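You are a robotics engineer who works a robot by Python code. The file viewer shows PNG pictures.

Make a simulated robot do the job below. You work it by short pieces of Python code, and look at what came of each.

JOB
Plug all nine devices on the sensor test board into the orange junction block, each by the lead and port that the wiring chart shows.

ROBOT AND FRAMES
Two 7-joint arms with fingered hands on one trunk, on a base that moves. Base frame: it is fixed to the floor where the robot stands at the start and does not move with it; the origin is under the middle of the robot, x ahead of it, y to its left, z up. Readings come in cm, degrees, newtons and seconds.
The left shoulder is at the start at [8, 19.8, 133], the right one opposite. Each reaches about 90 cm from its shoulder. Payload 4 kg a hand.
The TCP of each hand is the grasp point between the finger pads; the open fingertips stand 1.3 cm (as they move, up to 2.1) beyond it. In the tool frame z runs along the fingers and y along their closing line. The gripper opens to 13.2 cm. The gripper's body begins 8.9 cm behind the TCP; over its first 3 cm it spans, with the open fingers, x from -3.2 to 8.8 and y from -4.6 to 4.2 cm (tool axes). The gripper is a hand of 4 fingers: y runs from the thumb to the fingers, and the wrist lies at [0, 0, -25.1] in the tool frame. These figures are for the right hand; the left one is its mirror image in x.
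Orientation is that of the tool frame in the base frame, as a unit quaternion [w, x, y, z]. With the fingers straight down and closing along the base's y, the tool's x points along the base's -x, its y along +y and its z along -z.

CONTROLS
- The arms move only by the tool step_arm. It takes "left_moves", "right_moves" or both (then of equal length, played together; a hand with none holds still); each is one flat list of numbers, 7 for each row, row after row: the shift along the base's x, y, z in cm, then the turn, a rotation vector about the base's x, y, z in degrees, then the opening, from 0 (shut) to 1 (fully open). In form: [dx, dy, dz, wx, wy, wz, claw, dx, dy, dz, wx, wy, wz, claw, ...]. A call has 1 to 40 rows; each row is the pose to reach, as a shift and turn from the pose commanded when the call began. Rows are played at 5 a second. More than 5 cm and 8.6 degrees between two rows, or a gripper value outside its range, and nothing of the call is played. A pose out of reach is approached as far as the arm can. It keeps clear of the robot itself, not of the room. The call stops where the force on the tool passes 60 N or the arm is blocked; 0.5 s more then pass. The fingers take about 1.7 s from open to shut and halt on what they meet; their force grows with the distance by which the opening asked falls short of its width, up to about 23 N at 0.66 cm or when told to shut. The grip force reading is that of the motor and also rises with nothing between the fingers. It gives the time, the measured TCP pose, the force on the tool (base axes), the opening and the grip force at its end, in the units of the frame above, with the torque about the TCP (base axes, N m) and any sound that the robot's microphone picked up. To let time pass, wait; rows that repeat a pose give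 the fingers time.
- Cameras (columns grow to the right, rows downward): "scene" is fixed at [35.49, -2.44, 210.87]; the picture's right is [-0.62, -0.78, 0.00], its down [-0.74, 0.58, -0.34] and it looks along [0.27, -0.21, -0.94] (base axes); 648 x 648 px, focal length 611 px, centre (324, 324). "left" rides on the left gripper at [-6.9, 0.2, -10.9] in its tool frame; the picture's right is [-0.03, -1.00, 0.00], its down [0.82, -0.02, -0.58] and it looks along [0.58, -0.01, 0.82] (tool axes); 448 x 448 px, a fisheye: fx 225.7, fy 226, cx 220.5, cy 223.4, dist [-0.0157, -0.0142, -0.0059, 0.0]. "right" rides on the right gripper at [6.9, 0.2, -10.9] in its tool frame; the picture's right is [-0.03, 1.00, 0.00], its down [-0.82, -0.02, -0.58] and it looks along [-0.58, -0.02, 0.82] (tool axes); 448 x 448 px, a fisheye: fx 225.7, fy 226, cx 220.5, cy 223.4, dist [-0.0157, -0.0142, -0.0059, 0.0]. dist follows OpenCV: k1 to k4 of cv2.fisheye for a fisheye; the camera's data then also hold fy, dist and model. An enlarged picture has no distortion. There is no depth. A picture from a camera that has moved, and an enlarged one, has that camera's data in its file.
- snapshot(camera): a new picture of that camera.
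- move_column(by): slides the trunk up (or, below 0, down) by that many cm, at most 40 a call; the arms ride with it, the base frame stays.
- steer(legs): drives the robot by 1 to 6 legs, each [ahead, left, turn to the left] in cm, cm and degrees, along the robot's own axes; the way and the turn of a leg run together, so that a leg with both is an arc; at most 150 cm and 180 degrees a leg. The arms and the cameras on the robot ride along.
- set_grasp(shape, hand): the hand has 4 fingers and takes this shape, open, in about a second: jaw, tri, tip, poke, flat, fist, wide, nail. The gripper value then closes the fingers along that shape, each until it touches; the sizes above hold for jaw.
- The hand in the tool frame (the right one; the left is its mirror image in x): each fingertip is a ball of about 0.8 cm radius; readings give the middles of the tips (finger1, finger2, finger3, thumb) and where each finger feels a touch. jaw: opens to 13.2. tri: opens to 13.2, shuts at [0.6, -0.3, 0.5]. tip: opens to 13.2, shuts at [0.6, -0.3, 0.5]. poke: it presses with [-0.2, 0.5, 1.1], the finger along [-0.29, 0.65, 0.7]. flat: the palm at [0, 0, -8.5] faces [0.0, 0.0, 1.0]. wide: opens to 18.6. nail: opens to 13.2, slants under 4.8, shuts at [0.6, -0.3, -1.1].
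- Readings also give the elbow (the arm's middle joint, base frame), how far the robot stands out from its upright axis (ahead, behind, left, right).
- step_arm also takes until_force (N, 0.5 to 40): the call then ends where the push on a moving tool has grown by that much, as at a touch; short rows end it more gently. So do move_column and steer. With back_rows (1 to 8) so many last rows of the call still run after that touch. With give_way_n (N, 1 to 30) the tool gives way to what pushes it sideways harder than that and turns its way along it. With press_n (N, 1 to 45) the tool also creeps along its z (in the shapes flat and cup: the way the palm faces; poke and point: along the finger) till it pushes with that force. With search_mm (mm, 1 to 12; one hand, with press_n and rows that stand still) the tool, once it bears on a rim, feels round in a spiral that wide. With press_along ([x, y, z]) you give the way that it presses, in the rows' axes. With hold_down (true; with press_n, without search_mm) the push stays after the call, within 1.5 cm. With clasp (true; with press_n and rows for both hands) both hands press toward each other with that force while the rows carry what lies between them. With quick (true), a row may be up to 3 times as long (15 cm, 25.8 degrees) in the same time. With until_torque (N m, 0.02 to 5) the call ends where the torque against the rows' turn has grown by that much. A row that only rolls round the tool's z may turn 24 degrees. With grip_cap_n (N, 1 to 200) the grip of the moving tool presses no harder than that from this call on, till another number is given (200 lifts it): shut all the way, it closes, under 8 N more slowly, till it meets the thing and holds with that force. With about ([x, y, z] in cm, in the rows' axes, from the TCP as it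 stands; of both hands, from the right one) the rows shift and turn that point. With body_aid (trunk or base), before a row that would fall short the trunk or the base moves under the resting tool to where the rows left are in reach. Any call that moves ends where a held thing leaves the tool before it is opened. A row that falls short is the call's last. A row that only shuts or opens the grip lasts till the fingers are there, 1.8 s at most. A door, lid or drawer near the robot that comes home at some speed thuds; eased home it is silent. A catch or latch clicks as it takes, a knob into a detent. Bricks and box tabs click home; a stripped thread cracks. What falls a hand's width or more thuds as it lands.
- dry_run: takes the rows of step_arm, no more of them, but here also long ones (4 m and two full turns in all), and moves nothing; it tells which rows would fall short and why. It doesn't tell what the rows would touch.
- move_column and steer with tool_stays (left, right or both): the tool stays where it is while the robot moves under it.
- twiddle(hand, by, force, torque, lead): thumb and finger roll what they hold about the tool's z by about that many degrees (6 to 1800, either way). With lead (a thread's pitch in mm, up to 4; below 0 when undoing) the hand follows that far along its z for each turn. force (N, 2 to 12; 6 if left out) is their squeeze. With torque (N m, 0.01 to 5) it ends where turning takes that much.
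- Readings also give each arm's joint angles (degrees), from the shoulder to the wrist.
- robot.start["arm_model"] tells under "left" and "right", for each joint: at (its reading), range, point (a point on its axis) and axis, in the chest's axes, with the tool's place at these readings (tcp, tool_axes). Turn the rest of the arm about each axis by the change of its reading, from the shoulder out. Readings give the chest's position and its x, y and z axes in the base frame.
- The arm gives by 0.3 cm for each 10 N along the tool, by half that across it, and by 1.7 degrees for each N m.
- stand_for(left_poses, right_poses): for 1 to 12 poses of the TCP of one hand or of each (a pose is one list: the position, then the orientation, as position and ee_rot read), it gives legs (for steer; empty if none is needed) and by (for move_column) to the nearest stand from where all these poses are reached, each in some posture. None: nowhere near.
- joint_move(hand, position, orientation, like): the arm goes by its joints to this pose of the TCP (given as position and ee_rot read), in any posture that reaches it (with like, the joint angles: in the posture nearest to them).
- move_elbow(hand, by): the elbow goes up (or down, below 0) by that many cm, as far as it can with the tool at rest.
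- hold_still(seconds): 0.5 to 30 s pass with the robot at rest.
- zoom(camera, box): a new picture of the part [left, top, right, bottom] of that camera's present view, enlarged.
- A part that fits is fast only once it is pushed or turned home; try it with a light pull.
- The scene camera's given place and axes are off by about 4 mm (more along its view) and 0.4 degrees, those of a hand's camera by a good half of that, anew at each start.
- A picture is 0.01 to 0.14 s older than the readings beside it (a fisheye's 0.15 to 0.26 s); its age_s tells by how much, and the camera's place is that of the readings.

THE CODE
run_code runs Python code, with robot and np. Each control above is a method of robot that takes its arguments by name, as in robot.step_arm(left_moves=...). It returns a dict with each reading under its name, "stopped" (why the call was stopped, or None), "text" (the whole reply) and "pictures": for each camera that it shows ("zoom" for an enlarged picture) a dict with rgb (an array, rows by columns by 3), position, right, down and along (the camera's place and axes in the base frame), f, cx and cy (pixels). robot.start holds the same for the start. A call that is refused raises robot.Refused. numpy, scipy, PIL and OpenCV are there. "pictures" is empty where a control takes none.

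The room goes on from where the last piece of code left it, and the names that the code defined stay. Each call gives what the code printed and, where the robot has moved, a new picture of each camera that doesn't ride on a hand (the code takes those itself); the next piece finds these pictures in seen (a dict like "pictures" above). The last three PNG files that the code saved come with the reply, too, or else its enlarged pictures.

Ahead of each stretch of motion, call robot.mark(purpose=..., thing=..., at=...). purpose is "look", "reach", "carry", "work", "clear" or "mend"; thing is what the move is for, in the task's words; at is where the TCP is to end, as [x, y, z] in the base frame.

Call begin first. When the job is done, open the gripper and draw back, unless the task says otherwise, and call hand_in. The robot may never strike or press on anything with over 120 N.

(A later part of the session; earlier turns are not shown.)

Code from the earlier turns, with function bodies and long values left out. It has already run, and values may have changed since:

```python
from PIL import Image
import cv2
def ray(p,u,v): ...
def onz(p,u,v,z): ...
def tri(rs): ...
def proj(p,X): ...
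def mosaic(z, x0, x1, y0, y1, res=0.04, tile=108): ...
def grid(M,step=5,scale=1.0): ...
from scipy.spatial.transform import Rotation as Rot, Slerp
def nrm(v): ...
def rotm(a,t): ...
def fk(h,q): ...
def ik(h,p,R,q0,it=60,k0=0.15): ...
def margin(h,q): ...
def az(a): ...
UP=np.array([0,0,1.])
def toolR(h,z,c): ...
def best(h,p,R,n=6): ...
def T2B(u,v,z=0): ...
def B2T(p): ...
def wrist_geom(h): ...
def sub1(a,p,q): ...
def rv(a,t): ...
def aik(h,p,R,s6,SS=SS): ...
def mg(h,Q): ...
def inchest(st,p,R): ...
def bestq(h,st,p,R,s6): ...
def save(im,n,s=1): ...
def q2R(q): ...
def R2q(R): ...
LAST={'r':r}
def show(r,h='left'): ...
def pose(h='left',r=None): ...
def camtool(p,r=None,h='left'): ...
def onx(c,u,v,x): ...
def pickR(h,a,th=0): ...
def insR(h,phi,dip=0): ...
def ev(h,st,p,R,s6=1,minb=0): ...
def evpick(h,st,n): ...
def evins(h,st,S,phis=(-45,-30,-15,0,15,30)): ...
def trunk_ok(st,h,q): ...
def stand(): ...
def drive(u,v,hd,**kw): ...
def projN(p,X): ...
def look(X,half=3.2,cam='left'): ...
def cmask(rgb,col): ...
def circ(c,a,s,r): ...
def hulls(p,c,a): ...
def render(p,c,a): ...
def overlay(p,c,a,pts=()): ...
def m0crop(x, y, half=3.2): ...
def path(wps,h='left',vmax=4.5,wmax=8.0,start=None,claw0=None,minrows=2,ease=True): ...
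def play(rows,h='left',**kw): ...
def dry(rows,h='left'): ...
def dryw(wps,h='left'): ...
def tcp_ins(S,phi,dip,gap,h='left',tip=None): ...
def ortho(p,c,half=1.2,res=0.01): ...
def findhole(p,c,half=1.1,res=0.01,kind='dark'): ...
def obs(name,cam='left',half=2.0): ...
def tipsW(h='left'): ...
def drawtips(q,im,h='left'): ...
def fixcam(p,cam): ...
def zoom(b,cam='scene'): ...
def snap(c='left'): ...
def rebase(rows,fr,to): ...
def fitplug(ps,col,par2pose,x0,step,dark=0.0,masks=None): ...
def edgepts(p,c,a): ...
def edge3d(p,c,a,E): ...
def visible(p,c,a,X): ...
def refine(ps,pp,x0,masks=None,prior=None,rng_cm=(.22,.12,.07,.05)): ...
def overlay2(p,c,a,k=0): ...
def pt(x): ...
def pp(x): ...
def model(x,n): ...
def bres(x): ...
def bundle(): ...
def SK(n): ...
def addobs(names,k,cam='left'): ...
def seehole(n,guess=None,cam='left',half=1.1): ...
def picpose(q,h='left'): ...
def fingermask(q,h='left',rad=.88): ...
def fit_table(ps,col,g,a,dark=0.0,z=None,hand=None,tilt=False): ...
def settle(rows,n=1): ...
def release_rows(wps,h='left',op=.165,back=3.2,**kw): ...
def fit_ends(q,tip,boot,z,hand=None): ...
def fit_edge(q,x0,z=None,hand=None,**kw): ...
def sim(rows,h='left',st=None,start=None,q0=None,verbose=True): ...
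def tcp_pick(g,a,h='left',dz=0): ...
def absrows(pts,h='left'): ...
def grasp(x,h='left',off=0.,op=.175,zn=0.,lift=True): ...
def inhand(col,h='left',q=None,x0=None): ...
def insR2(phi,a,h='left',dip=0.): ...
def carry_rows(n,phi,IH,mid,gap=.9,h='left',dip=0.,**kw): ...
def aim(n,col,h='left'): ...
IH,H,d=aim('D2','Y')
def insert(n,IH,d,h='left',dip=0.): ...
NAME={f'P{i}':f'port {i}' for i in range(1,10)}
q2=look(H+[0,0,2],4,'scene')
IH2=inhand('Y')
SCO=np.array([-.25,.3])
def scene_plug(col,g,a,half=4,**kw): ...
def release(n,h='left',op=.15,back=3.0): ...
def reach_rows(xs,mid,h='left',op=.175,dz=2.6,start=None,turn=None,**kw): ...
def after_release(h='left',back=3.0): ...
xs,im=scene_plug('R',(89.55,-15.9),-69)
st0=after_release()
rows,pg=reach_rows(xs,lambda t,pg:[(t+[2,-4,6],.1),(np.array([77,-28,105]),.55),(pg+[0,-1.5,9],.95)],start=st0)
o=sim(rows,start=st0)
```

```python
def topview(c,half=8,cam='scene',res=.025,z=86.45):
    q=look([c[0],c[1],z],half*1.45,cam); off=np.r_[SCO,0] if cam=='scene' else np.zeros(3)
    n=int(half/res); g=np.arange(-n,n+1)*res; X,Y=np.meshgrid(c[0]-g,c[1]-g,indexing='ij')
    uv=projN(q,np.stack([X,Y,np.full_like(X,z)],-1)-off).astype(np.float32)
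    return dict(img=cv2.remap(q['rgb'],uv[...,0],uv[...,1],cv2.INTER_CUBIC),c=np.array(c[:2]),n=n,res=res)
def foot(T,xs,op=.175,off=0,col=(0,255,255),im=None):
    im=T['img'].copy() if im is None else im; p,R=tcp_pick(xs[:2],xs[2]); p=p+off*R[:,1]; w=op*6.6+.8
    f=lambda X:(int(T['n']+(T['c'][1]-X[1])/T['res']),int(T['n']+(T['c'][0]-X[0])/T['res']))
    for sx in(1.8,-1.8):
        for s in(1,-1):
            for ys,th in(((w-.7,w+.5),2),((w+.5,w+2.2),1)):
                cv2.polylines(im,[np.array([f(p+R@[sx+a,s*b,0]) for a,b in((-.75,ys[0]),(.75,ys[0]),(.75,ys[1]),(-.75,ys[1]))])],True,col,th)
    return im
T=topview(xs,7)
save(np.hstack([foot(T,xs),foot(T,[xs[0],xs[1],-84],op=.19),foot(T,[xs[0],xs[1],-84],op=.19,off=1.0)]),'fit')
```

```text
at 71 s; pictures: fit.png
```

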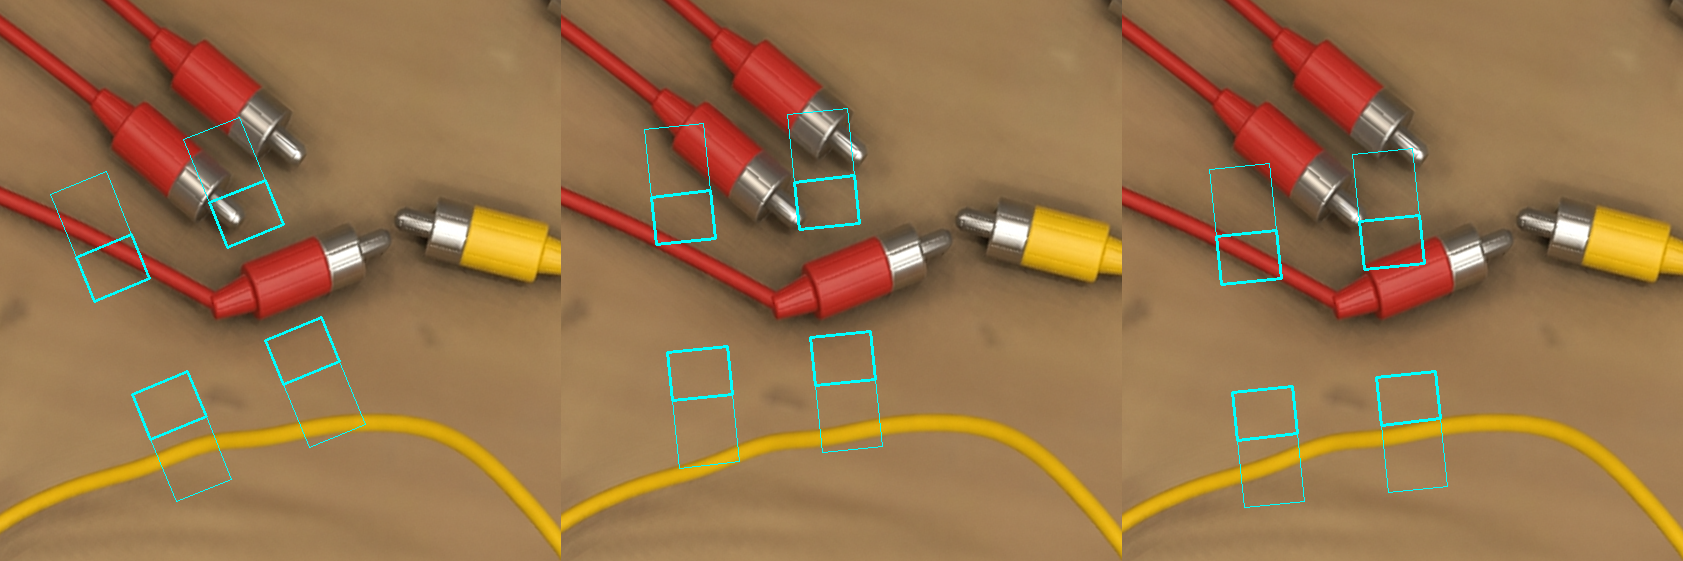

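```python
release('D2')
xh=np.array([xs[0],xs[1],-84.])
rows,pg=reach_rows(xh,lambda t,pg:[(t+[2,-4,6],.1),(np.array([77,-28,105]),.55),(pg+[.5,-1.5,9],.95)],op=.19); o=sim(rows)
robot.mark(purpose='reach',thing='red lead, plug for port 2',at=(pg-[0,0,2.6]).tolist())
r=play(rows)
def hover_fit(col,xs,h='left',half=3.4):
    q=look([xs[0],xs[1],86.8],half,h); x,im=fit_edge(q,xs,hand=h,rng_cm=(.4,.25,.12,.07,.05)); print('fit',x.round(2),'moved',(x-xs).round(2),'rms',round(LAST['rms'],3))
    save(np.hstack([snap(h)['rgb'],im]),'fit',1.7); return x
x2=hover_fit('R',xs)
```

```text
t 73.2 stopped None {'position': [57.36, -17.96, 94.4], 'ee_rot': [0.698, 0.055, 0.711, -0.068], 'ft_force': [0.1, -0.4, -0.4], 'wrist_torque': [-0.02, 0.01, -0.02], 'finger_gap': 1.99, 'grasp_force': 0.0, 'fingertips': [[-1.79, 1.77, -1.13], [1.81, 1.75, -1.07], [1.79, -1.7, -1.02], [-1.81, -1.74, -1.1]], 'joint angles': [-63.8, -27.1, 47.7, 60.2, 33.8, 149.5, -49.5], 'elbow': [49.29, 11.19, 103.37]}
  >> left joints allow a turn about the tool's z of: [150.0, -230.0] | stops so far: 2
sim n 21 wrist radius min 33.0 dist 46.9 50.6 margin 15.7 step 7.7 J2min -27.0 J6 130.0 148.0 end [ 26.   0.  59.  44. 133. 130.  -7.]
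t 78.0 stopped None {'position': [89.09, -13.55, 88.77], 'ee_rot': [0.0, 0.743, -0.669, 0.0], 'ft_force': [0.9, 0.3, 0.9], 'wrist_torque': [0.01, -0.04, 0.01], 'finger_gap': 2.41, 'grasp_force': 0.1, 'fingertips': [[-1.72, 1.94, -1.05], [1.88, 1.99, -1.12], [1.8, -2.04, -1.08], [-1.76, -2.02, -1.06]], 'joint angles': [26.7, 8.4, 34.9, 64.2, 128.2, 137.1, -12.4], 'elbow': [63.74, 3.56, 108.17]}
  >> left joints allow a turn about the tool's z of: [170.0, -200.0] | stops so far: 2
fit [ 89.08 -15.24 -67.71] moved [-0.14  0.28  0.05] rms 0.007
at 78 s; pictures: scene, fit.png
```

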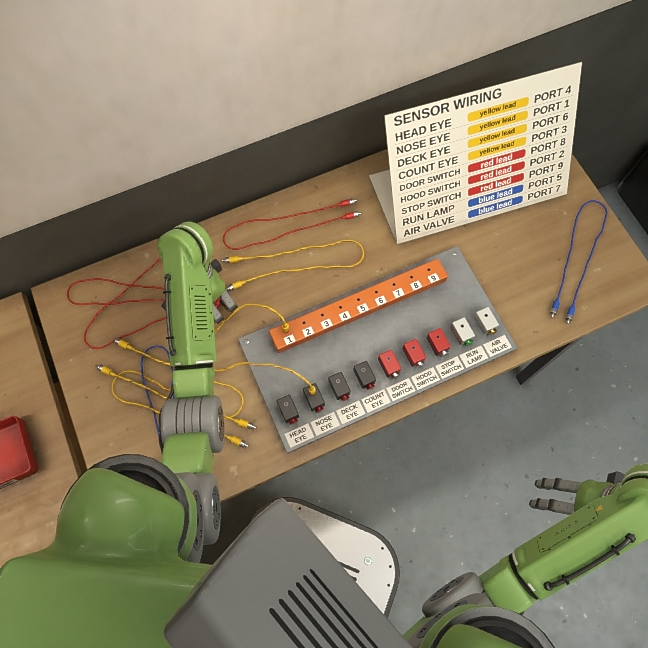

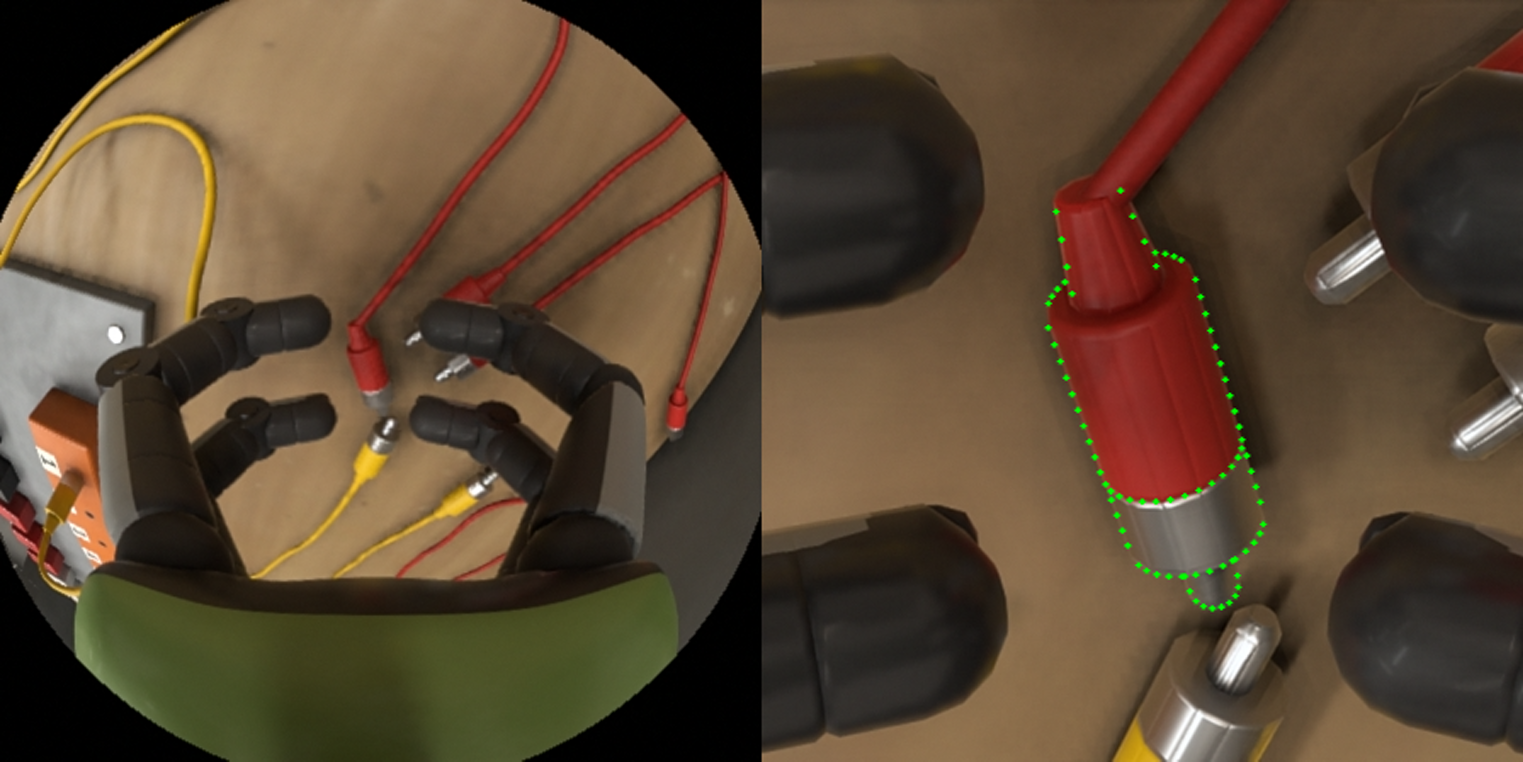

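```python
GS=0.0
p0,R0=tcp_pick(x2[:2],-84); yv=R0[:,1]
rows=absrows([(p0+[0,0,1.7],R0,.19),(p0+.1*yv+[0,0,.75],R0,.19),(p0+.9*yv+[0,0,.45],R0,.19),(p0+1.8*yv+[0,0,.2],R0,.19),(p0+2.1*yv+[0,0,.2],R0,.19),(p0+2.1*yv+[0,0,.2],R0,.19)])
r=play(rows)
g=x2[:2]+1.1*yv[:2]; q=look([*g,86.8],3.4); x3,o=fit_table([q],'R',g,-76,hand='left'); t,R=pose(); print(x3,R.T@(np.r_[x3[:2],86.8]-t))
save(np.hstack([snap()['rgb'],o[0]]),'fit',1.7)
```

```text
t 79.7 stopped None {'position': [86.8, -13.62, 86.39], 'ee_rot': [0.003, 0.744, -0.668, 0.0], 'ft_force': [-0.6, -0.8, 0.0], 'wrist_torque': [-0.02, 0.02, 0.02], 'finger_gap': 2.41, 'grasp_force': 0.1, 'fingertips': [[-1.72, 1.94, -1.05], [1.88, 1.99, -1.12], [1.8, -2.04, -1.08], [-1.76, -2.02, -1.06]], 'joint angles': [25.2, 4.7, 33.0, 68.0, 130.9, 133.9, -8.5], 'elbow': [62.02, 3.86, 106.99]}
  >> left joints allow a turn about the tool's z of: [170.0, -180.0] | stops so far: 2
[ 87.88271779 -15.35299058 -79.59590999] [ 1.84083178 -0.8886241  -0.4065953 ]
at 80 s; pictures: scene, fit.png
```

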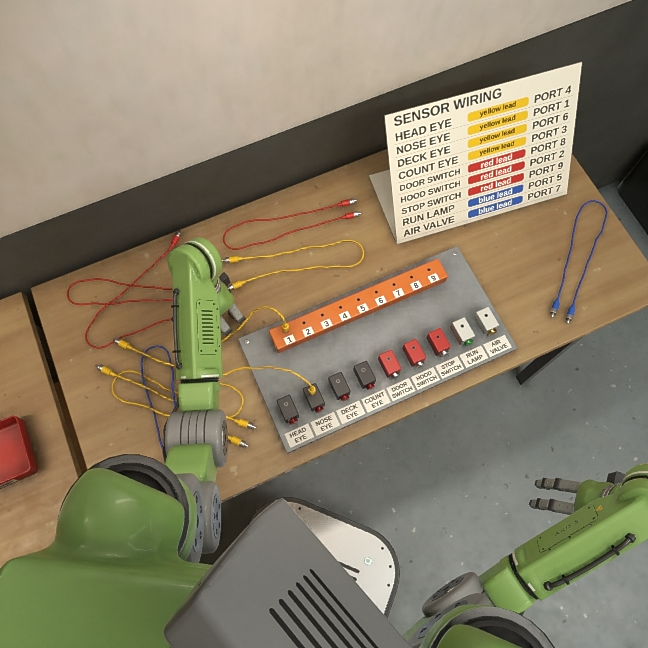

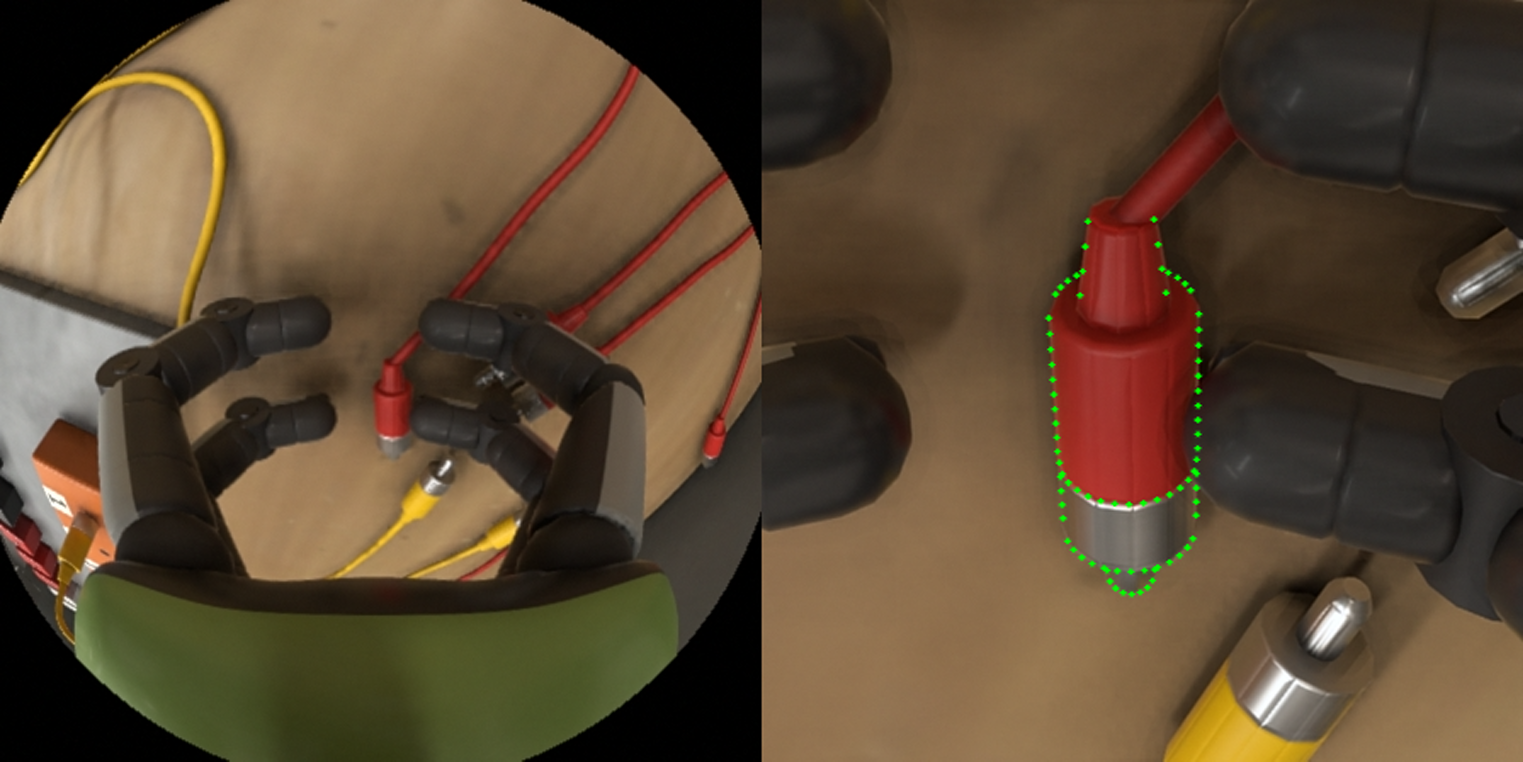

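```python
r=grasp([x3[0],x3[1],-82],off=.45,op=.17)
IH=inhand('R'); print(IH['x'].round(2),IH['zg'],IH['rms'])
save(np.hstack([snap()['rgb'],IH['im']]),'fit',1.7)
rows,p2=carry_rows('P2',14,IH,lambda t,p2:[(t+[-.5,-4,10],.12),(p2+[4,-3,6],.65)],dip=1); o=sim(rows)
```

```text
t 81.0 stopped None {'position': [87.31, -13.75, 86.34], 'ee_rot': [0.0, 0.754, -0.657, -0.001], 'ft_force': [0.0, 0.0, 0.1], 'wrist_torque': [-0.02, 0.03, 0.02], 'finger_gap': 2.37, 'grasp_force': 0.0, 'fingertips': [[-1.72, 1.94, -1.05], [1.88, 1.9, -1.13], [1.8, -1.95, -1.07], [-1.82, -1.88, -1.07]], 'joint angles': [25.2, 5.9, 32.2, 67.2, 130.8, 133.3, -6.5], 'elbow': [62.21, 3.79, 106.95]}
  >> left joints allow a turn about the tool's z of: [170.0, -180.0] | stops so far: 2
t 82.9 stopped None {'position': [87.28, -13.7, 86.27], 'ee_rot': [0.0, 0.754, -0.657, -0.001], 'ft_force': [1.5, -0.3, 1.6], 'mean force': [0.22, -0.03, 0.46], 'wrist_torque': [0.06, -0.03, -0.02], 'finger_gap': 0.01, 'grasp_force': 0.0, 'fingertips': [[-1.76, 0.51, -0.82], [1.83, 1.33, -1.11], [1.84, -1.31, -1.12], [-1.81, -0.68, -0.93]], 'touch': [None, [1.75, 0.74, -0.81], None, None], 'joint angles': [25.1, 5.9, 31.9, 67.3, 131.0, 132.9, -6.2], 'elbow': [62.21, 3.79, 106.95]}
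  >> left joints allow a turn about the tool's z of: [170.0, -180.0] | stops so far: 2
[ 1.86  0.08  2.11 -6.69  0.36] 0.30308332754709977 0.0064264174898565635
sim n 22 wrist radius min 39.3 dist 49.5 55.6 margin 20.2 step 17.2 J2min -11.0 J6 113.0 144.0 end [-33. -11.  53.  33.  56. 113. -28.]
at 84 s; pictures: scene, fit.png
```

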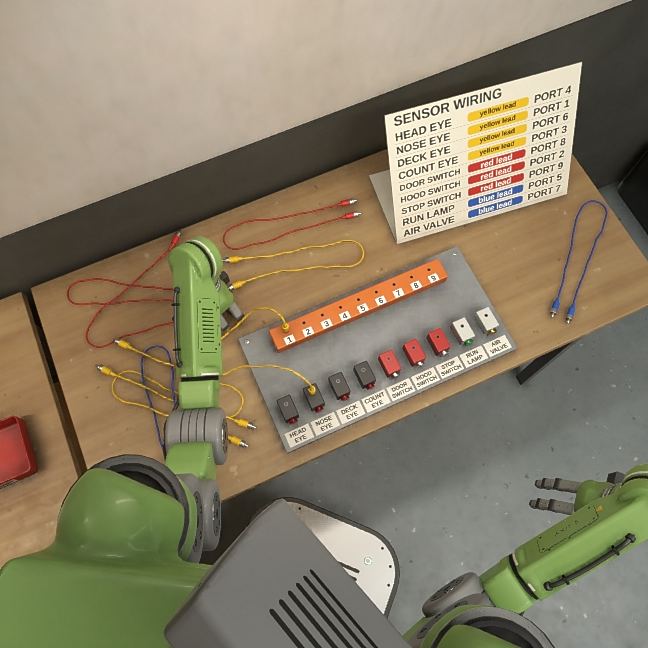

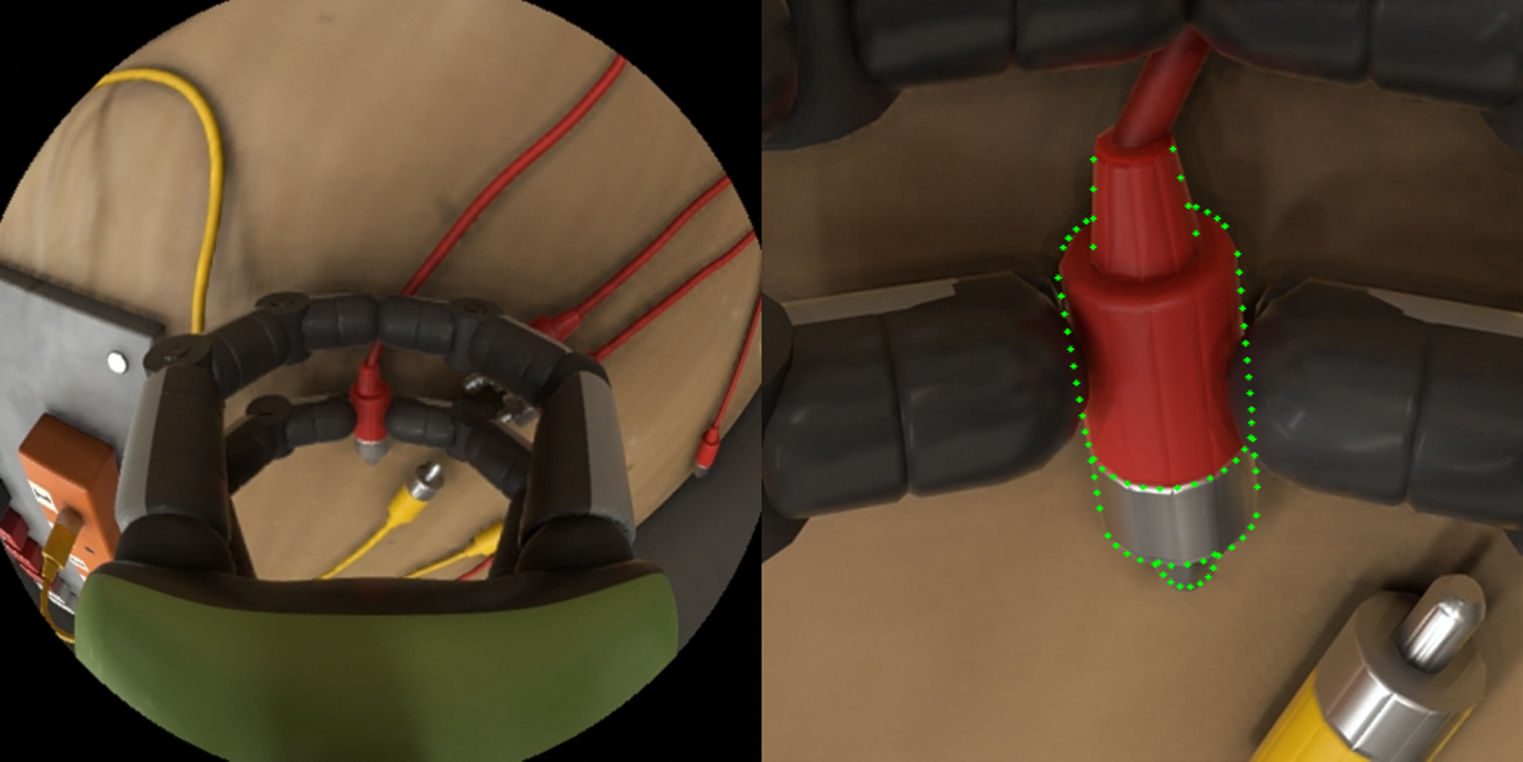

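```python
r=play([[0,0,0,0,0,0,0]]*2,press_n=3)
IH=inhand('R'); print(IH['x'].round(2),IH['zg'],IH['rms'])
rows,p2=carry_rows('P2',14,IH,lambda t,p2:[(t+[-.5,-4,10],.12),(p2+[4,-3,6],.65)],dip=1.5); o=sim(rows)
if r['left_grasp_force']>3.5:
    robot.mark(purpose='carry',thing='red lead, plug for port 2',at=p2.tolist())
    r=play(rows); IH,H,d=aim('P2','R')
```

```text
t 84.6 stopped None {'position': [87.26, -13.69, 86.21], 'ee_rot': [0.0, 0.754, -0.657, -0.001], 'ft_force': [-0.2, 2.1, 3.2], 'mean force': [0.36, 0.08, 2.56], 'wrist_torque': [-0.01, 0.0, -0.04], 'finger_gap': 0.01, 'grasp_force': 5.1, 'fingertips': [[-1.82, 0.5, -0.93], [1.81, 1.24, -1.07], [1.81, -1.19, -1.09], [-1.81, -0.71, -0.98]], 'touch': [None, [1.68, 0.66, -0.62], [1.95, -0.6, -0.72], None], 'joint angles': [25.1, 5.9, 31.8, 67.3, 131.2, 132.7, -6.0], 'elbow': [62.33, 3.75, 106.91]}
  >> left joints allow a turn about the tool's z of: [170.0, -180.0] | stops so far: 2
[ 2.07  0.07  0.61 -1.97  0.51] 0.4943753850101734 0.0022284493211783035
sim n 22 wrist radius min 39.1 dist 49.3 54.9 margin 17.7 step 12.8 J2min -12.0 J6 113.0 146.0 end [-33. -12.  56.  28.  55. 113. -22.]
t 89.8 stopped None {'position': [73.27, -26.31, 95.83], 'ee_rot': [0.697, 0.008, 0.717, 0.011], 'ft_force': [-0.2, 0.6, 0.6], 'wrist_torque': [-0.01, 0.02, 0.03], 'finger_gap': 0.01, 'grasp_force': 5.2, 'fingertips': [[-1.76, 0.54, -0.87], [1.81, 1.19, -1.09], [1.81, -1.13, -1.12], [-1.81, -0.71, -0.98]], 'touch': [None, [1.75, 0.81, -0.7], [1.73, -0.58, -0.69], None], 'joint angles': [-32.6, -10.5, 45.5, 43.0, 55.1, 113.0, -26.4], 'elbow': [49.5, 2.77, 106.18]}
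  >> left joints allow a turn about the tool's z of: [160.0, -200.0] | stops so far: 2
inhand [ 2.05  0.06  0.33 -1.09  0.61] zg 0.57 rms 0.004 tilt [-0.021  0.007 -1.   ] hole-model [0.26 0.08 0.04] 0.8 d [ 0.05  0.14 -0.81]
at 90 s; pictures: scene, fit.png
```

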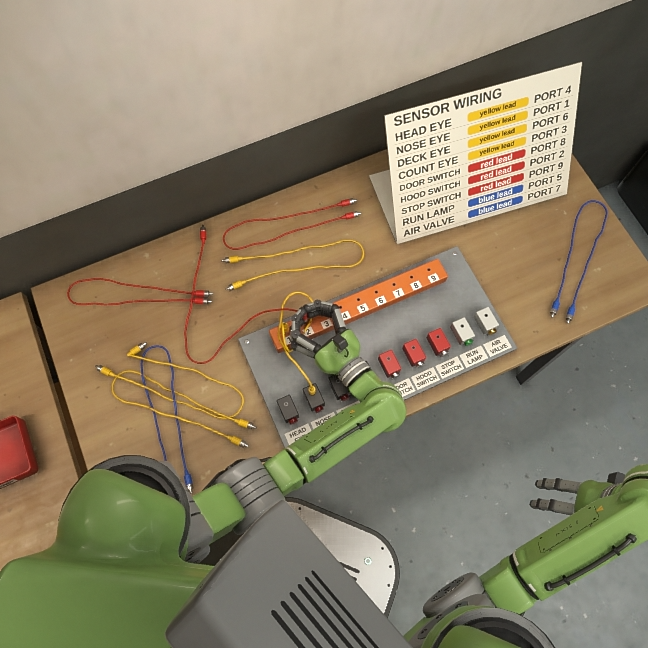

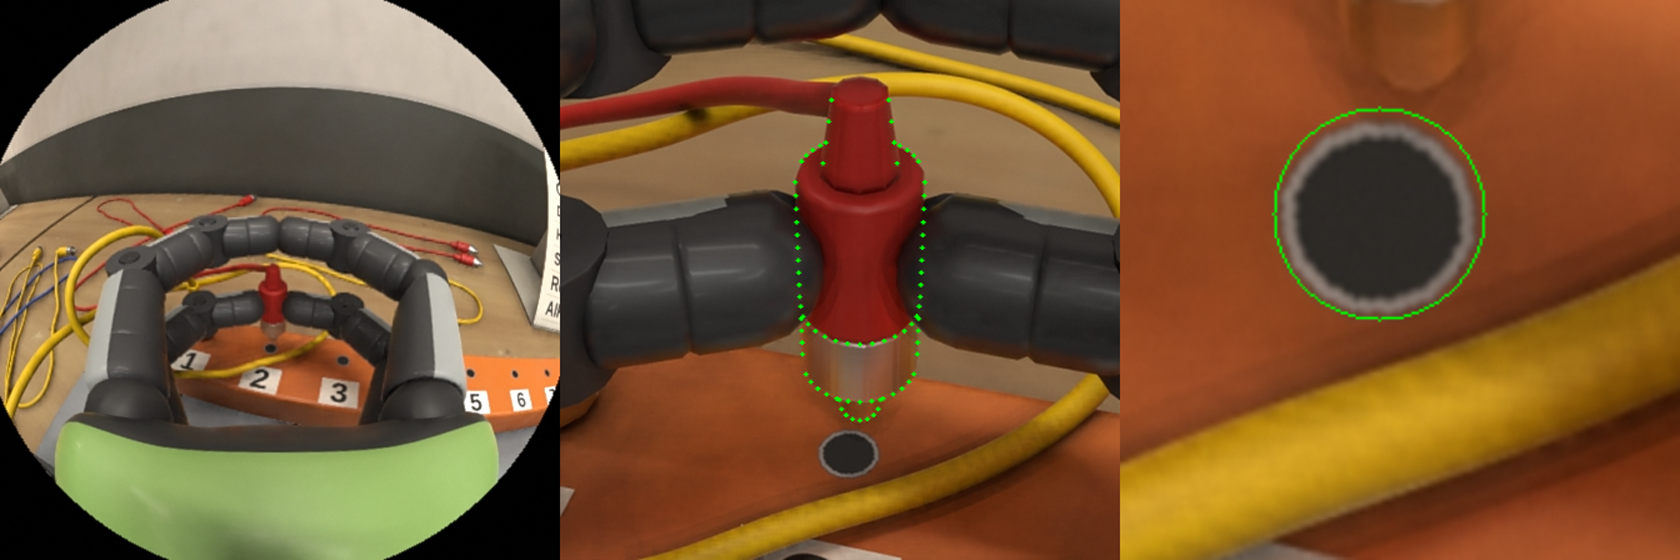

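```python
q2=look([74,-23,94],13,'scene'); a=zoom([0,130,260,390],'left')
save(np.hstack([q2['rgb'],cv2.resize(a['rgb'],(648,648))]),'sc',1.35)
```

```text
at 90 s; pictures: sc.png
```

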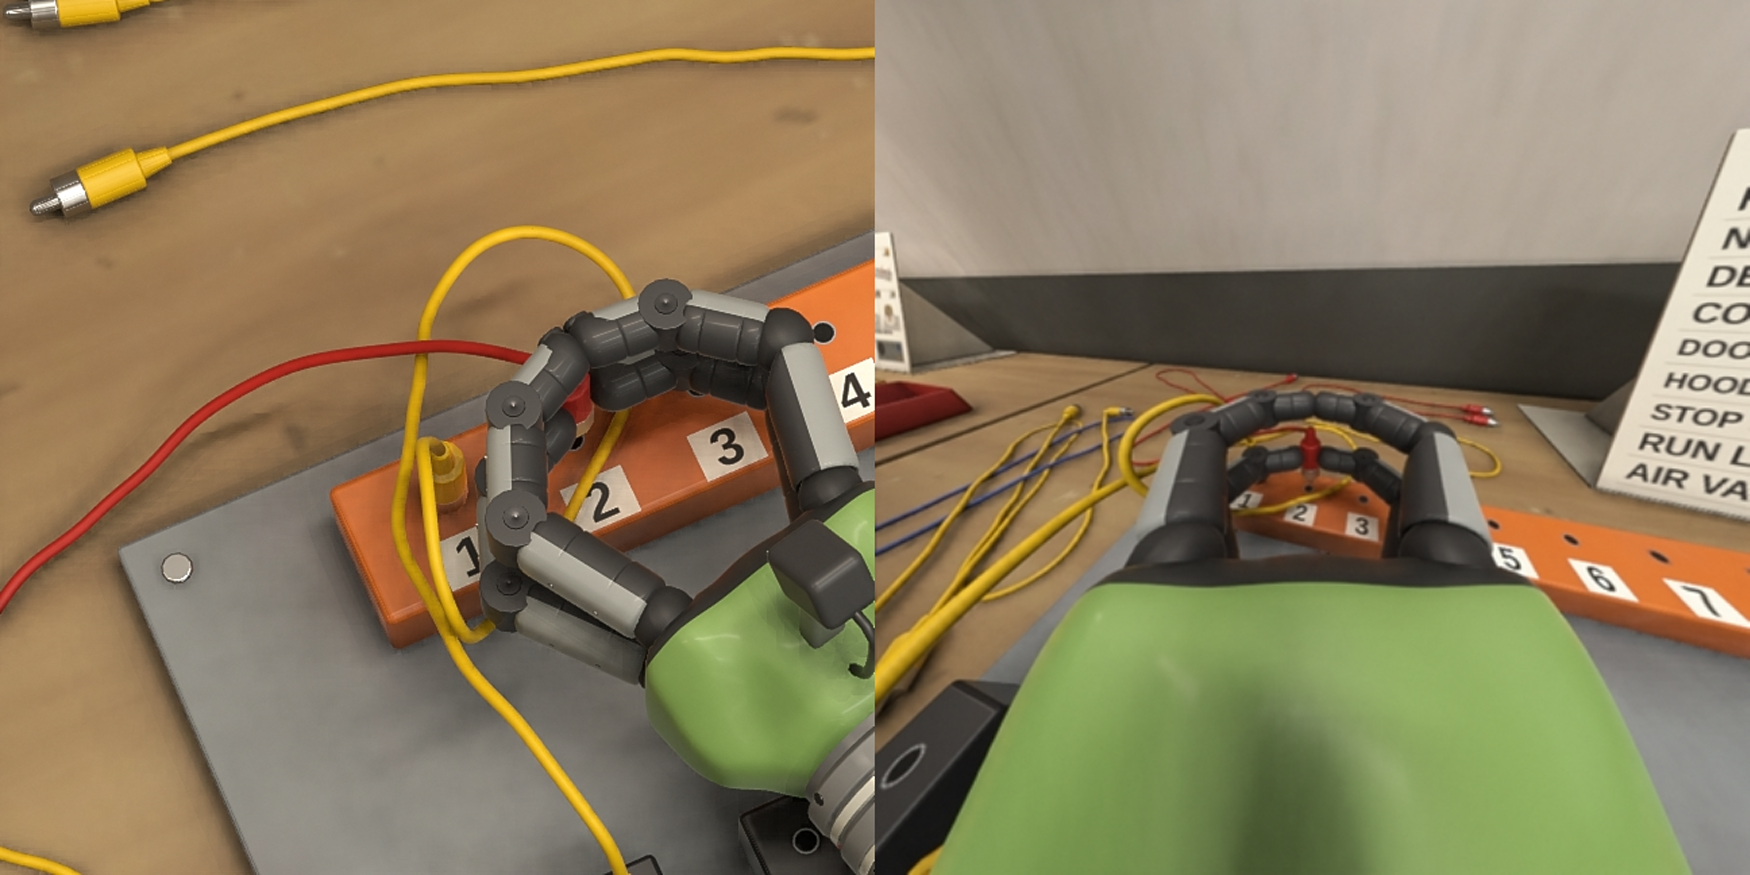

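```python
def insert(n,IH,d,h='left',dip=0.):
    t,R=pose(h); aw=IH['aW']; w=np.cross(aw,-UP)*.8; Rn=Rot.from_rotvec(w).as_matrix()@R
    dp=np.degrees(-np.arcsin(Rn[2,2]))
    if dp<dip-.3: Rn=rotm(nrm(np.cross(Rn[:,2],-UP)),np.radians(dip-.3-dp))@Rn
    sh=R@IH['tip']-Rn@IH['tip']; w=np.degrees(Rot.from_matrix(Rn@R.T).as_rotvec()); gap=-d[2]; dx=sh+[d[0],d[1],0]
    robot.mark(purpose='work',thing='plug into '+NAME[n],at=(t+dx-[0,0,gap+.95]).tolist())
    zs=[max(gap-.55,0)]+list(np.arange(gap-.3,gap+1.0,.17))
    r=play([[*(dx-[0,0,z]),*w,0] for z in zs],h,until_force=4,grip_cap_n=9)
    dep=t[2]+sh[2]-gap-r[h+'_position'][2]; print('depth',round(dep,2))
    if 'snap' in r['text']: return True
    if dep<.2: return False
    r=play([[0,0,-z,0,0,0,0] for z in np.arange(.1,1.05-dep+.85,.2)],h,until_force=15,grip_cap_n=22)
    print('depth',round(t[2]+sh[2]-gap-r[h+'_position'][2],2))
    return 'snap' in r['text']
def check(col,H,h='left'):
    I=inhand(col,h); print('after',I['x'].round(2),'tip-hole',(I['tipW']-H).round(2),I['aW'].round(3)); save(np.hstack([snap(h)['rgb'],I['q']['rgb']]),'fit',1.4); return I
def showmap(x0=55,x1=120,y0=-60,y1=25,s=.7):
    M=mosaic(86.4,x0,x1,y0,y1); Image.fromarray(grid(M,5,s)).save('map.png')
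ok=insert('P2',IH,d,dip=1.5); print(ok); check('R',H); showmap()
```

```text
t 92.1 stopped stopped in row 9 (left hand): the force on the tool changed by as much as was asked; the commanded pose now lies on the row's line, as far along as the tool got {'position': [73.25, -26.22, 94.75], 'ee_rot': [0.699, 0.007, 0.715, 0.01], 'ft_force': [0.9, -1.2, -1.0], 'wrist_torque': [-0.08, -0.02, 0.03], 'finger_gap': 0.01, 'grasp_force': 8.5, 'fingertips': [[-1.74, 0.41, -0.85], [1.87, 1.13, -1.22], [1.81, -1.13, -1.12], [-1.81, -0.6, -0.96]], 'touch': [None, [1.51, 0.73, -0.62], [2.03, -0.53, -0.55], None], 'joint angles': [-32.7, -9.1, 43.4, 41.5, 54.9, 113.0, -24.0], 'elbow': [49.52, 2.43, 106.4]}
  >> left joints allow a turn about the tool's z of: [160.0, -200.0] | stops so far: 2 | stopped in row 9 (left hand): the force on the tool changed by as much as was asked; the commanded pose now lies on the row's line, as far along as the tool got
depth 0.27
t 94.2 stopped None {'position': [73.12, -26.14, 93.59], 'ee_rot': [0.7, 0.007, 0.714, 0.007], 'ft_force': [-0.3, 0.8, 9.1], 'wrist_torque': [0.08, 0.05, 0.01], 'finger_gap': 0.01, 'grasp_force': 21.5, 'fingertips': [[-1.79, 0.4, -1.04], [1.87, 1.13, -1.22], [1.81, -1.13, -1.12], [-1.85, -0.47, -0.99]], 'touch': [None, [1.92, 0.71, -0.64], [1.85, -0.54, -0.55], None], 'joint angles': [-32.7, -7.1, 41.0, 39.7, 54.9, 112.9, -21.6], 'elbow': [49.47, 2.18, 105.95]}
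  >> left joints allow a turn about the tool's z of: [160.0, -200.0] | heard: snap | stops so far: 2
depth 1.43
True
after [ 1.59  0.05  1.54 -0.85  0.62] tip-hole [-0.11 -0.03 -1.15] [ 0.008  0.005 -1.   ]
at 94 s; pictures: scene, fit.png, map.png
```

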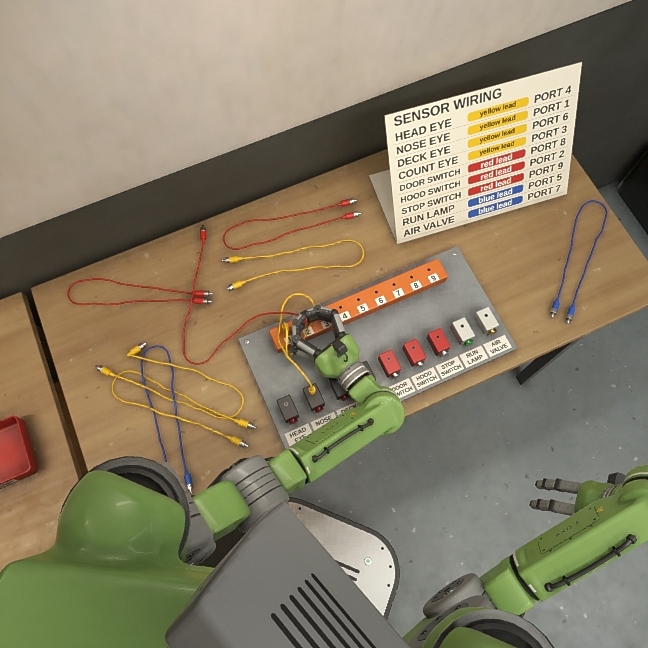

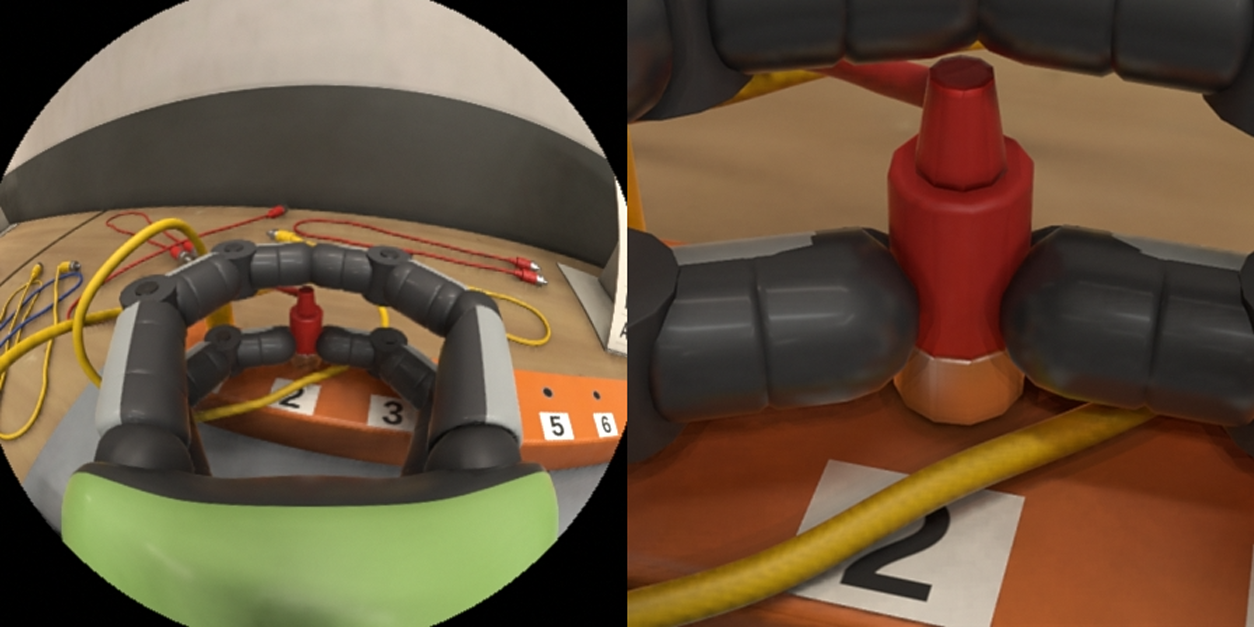

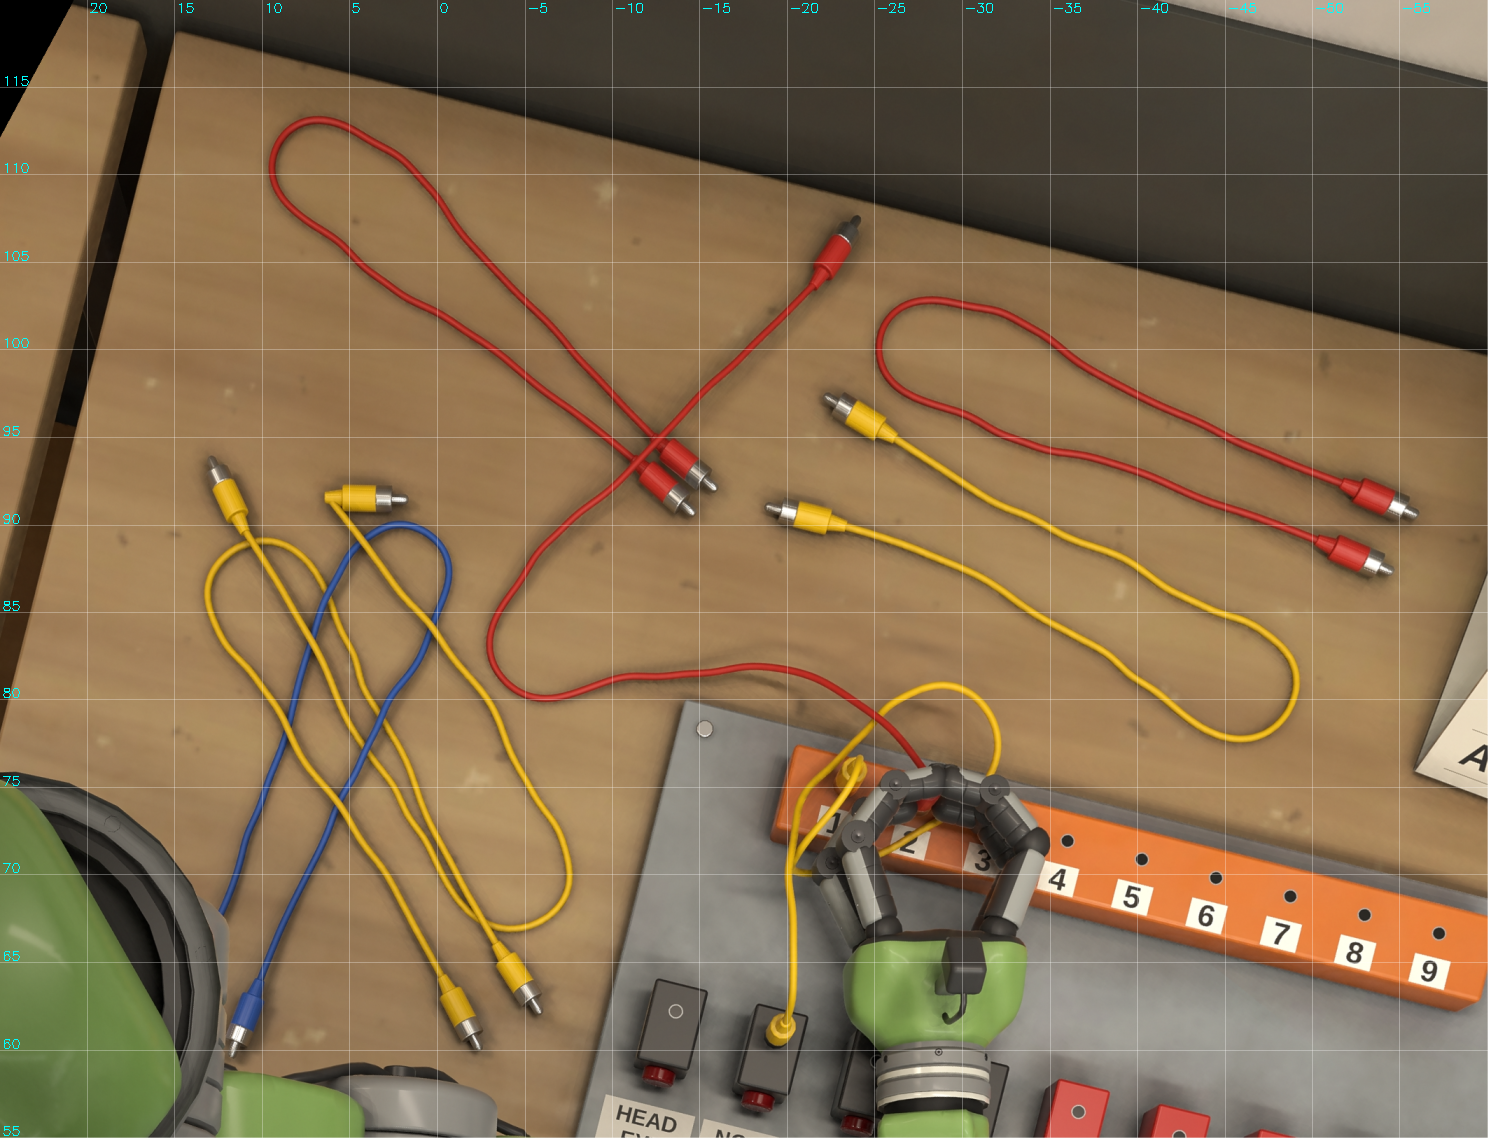

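```python
xs,im=scene_plug('Y',(91.5,4.3),-91); print(xs); xl,im2=scene_plug('Y',(91.4,11.8),22); print(xl)
T=topview((90,7.5),9)
save(np.hstack([foot(T,xs),foot(T,xl)]),'fit')
```

```text
[ 91.2562039    4.88378769 -90.87555748]
[90.94728866 12.05260144 24.77847221]
at 94 s; pictures: fit.png
```

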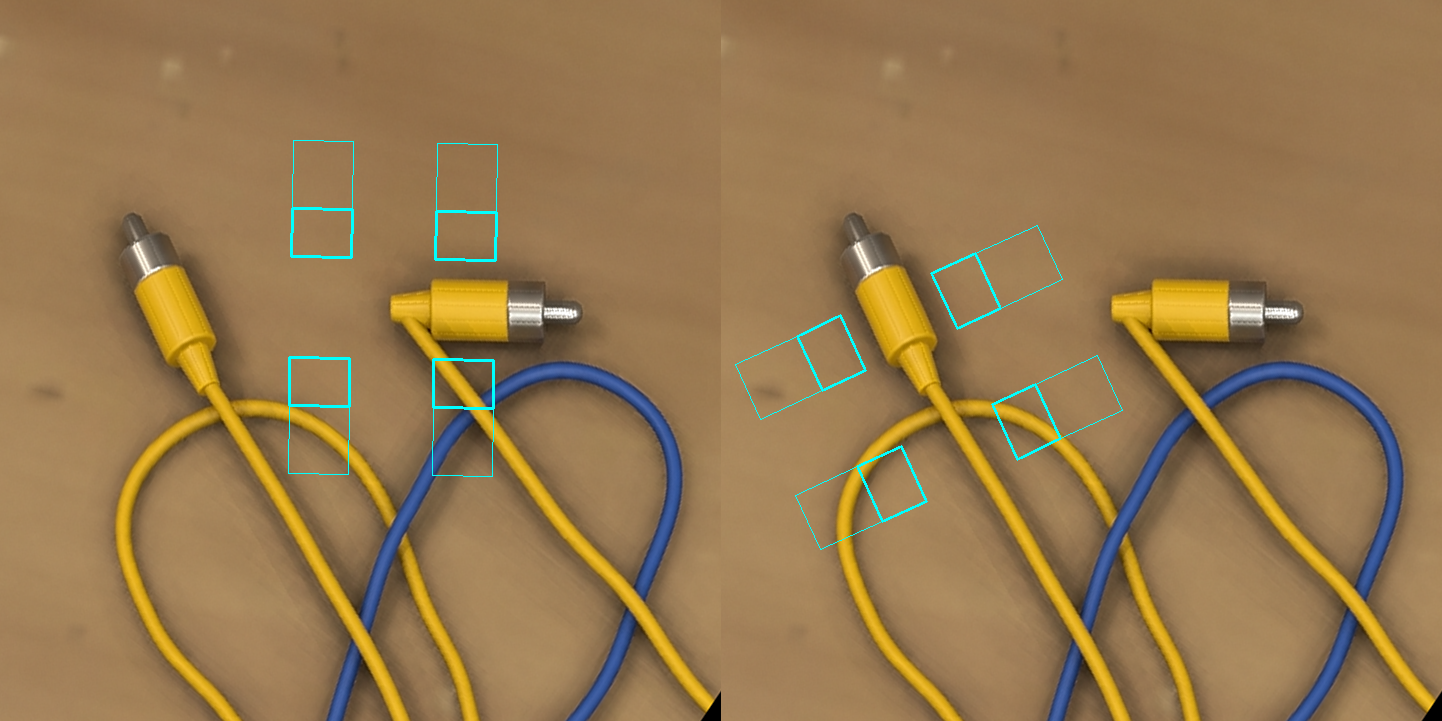

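```python
st0=after_release()
mid=lambda t,pg:[(t+[0,-2,7],.12),(np.array([80,-22,107]),.6),(pg+[.5,-4,9],.96)]
rows,pg=reach_rows(xs,mid,start=st0); o=sim(rows,start=st0)
if o[:,0].min()>31 and o[:,2].min()>5:
    release('P2')
    rows,pg=reach_rows(xs,mid)
    robot.mark(purpose='reach',thing='yellow lead, plug for port 3',at=(pg-[0,0,2.6]).tolist())
    r=play(rows); x2=hover_fit('Y',xs)
```

```text
sim n 21 wrist radius min 40.6 dist 41.6 54.7 margin 10.8 step 8.7 J2min -16.0 J6 122.0 152.0 end [ 52. -13.  60.  57. 132. 132. -41.]
t 96.9 stopped None {'position': [70.32, -26.09, 94.19], 'ee_rot': [0.699, 0.009, 0.715, 0.009], 'ft_force': [0.9, 0.9, 1.6], 'wrist_torque': [0.02, 0.01, 0.01], 'finger_gap': 2.04, 'grasp_force': 0.2, 'fingertips': [[-1.73, 1.78, -0.98], [1.81, 1.74, -1.02], [1.79, -1.84, -1.15], [-1.8, -1.77, -1.08]], 'joint angles': [-37.1, -8.0, 42.7, 40.1, 52.7, 119.2, -26.2], 'elbow': [48.85, 2.26, 106.34]}
  >> left joints allow a turn about the tool's z of: [160.0, -200.0] | stops so far: 2
t 102.3 stopped None {'position': [91.07, 6.42, 88.77], 'ee_rot': [0.003, -0.702, 0.713, 0.002], 'ft_force': [0.7, 0.4, -0.7], 'wrist_torque': [-0.01, -0.01, -0.01], 'finger_gap': 2.26, 'grasp_force': 0.0, 'fingertips': [[-1.83, 2.03, -1.05], [1.82, 1.94, -1.12], [1.82, -1.88, -1.14], [-1.77, -1.81, -1.07]], 'joint angles': [51.9, -3.4, 38.3, 75.5, 123.6, 142.9, -49.0], 'elbow': [61.37, 10.63, 106.68]}
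  >> left joints allow a turn about the tool's z of: [140.0, -230.0] | stops so far: 2
fit [ 91.13   4.82 -91.21] moved [-0.12 -0.07 -0.33] rms 0.007
at 102 s; pictures: scene, fit.png
```

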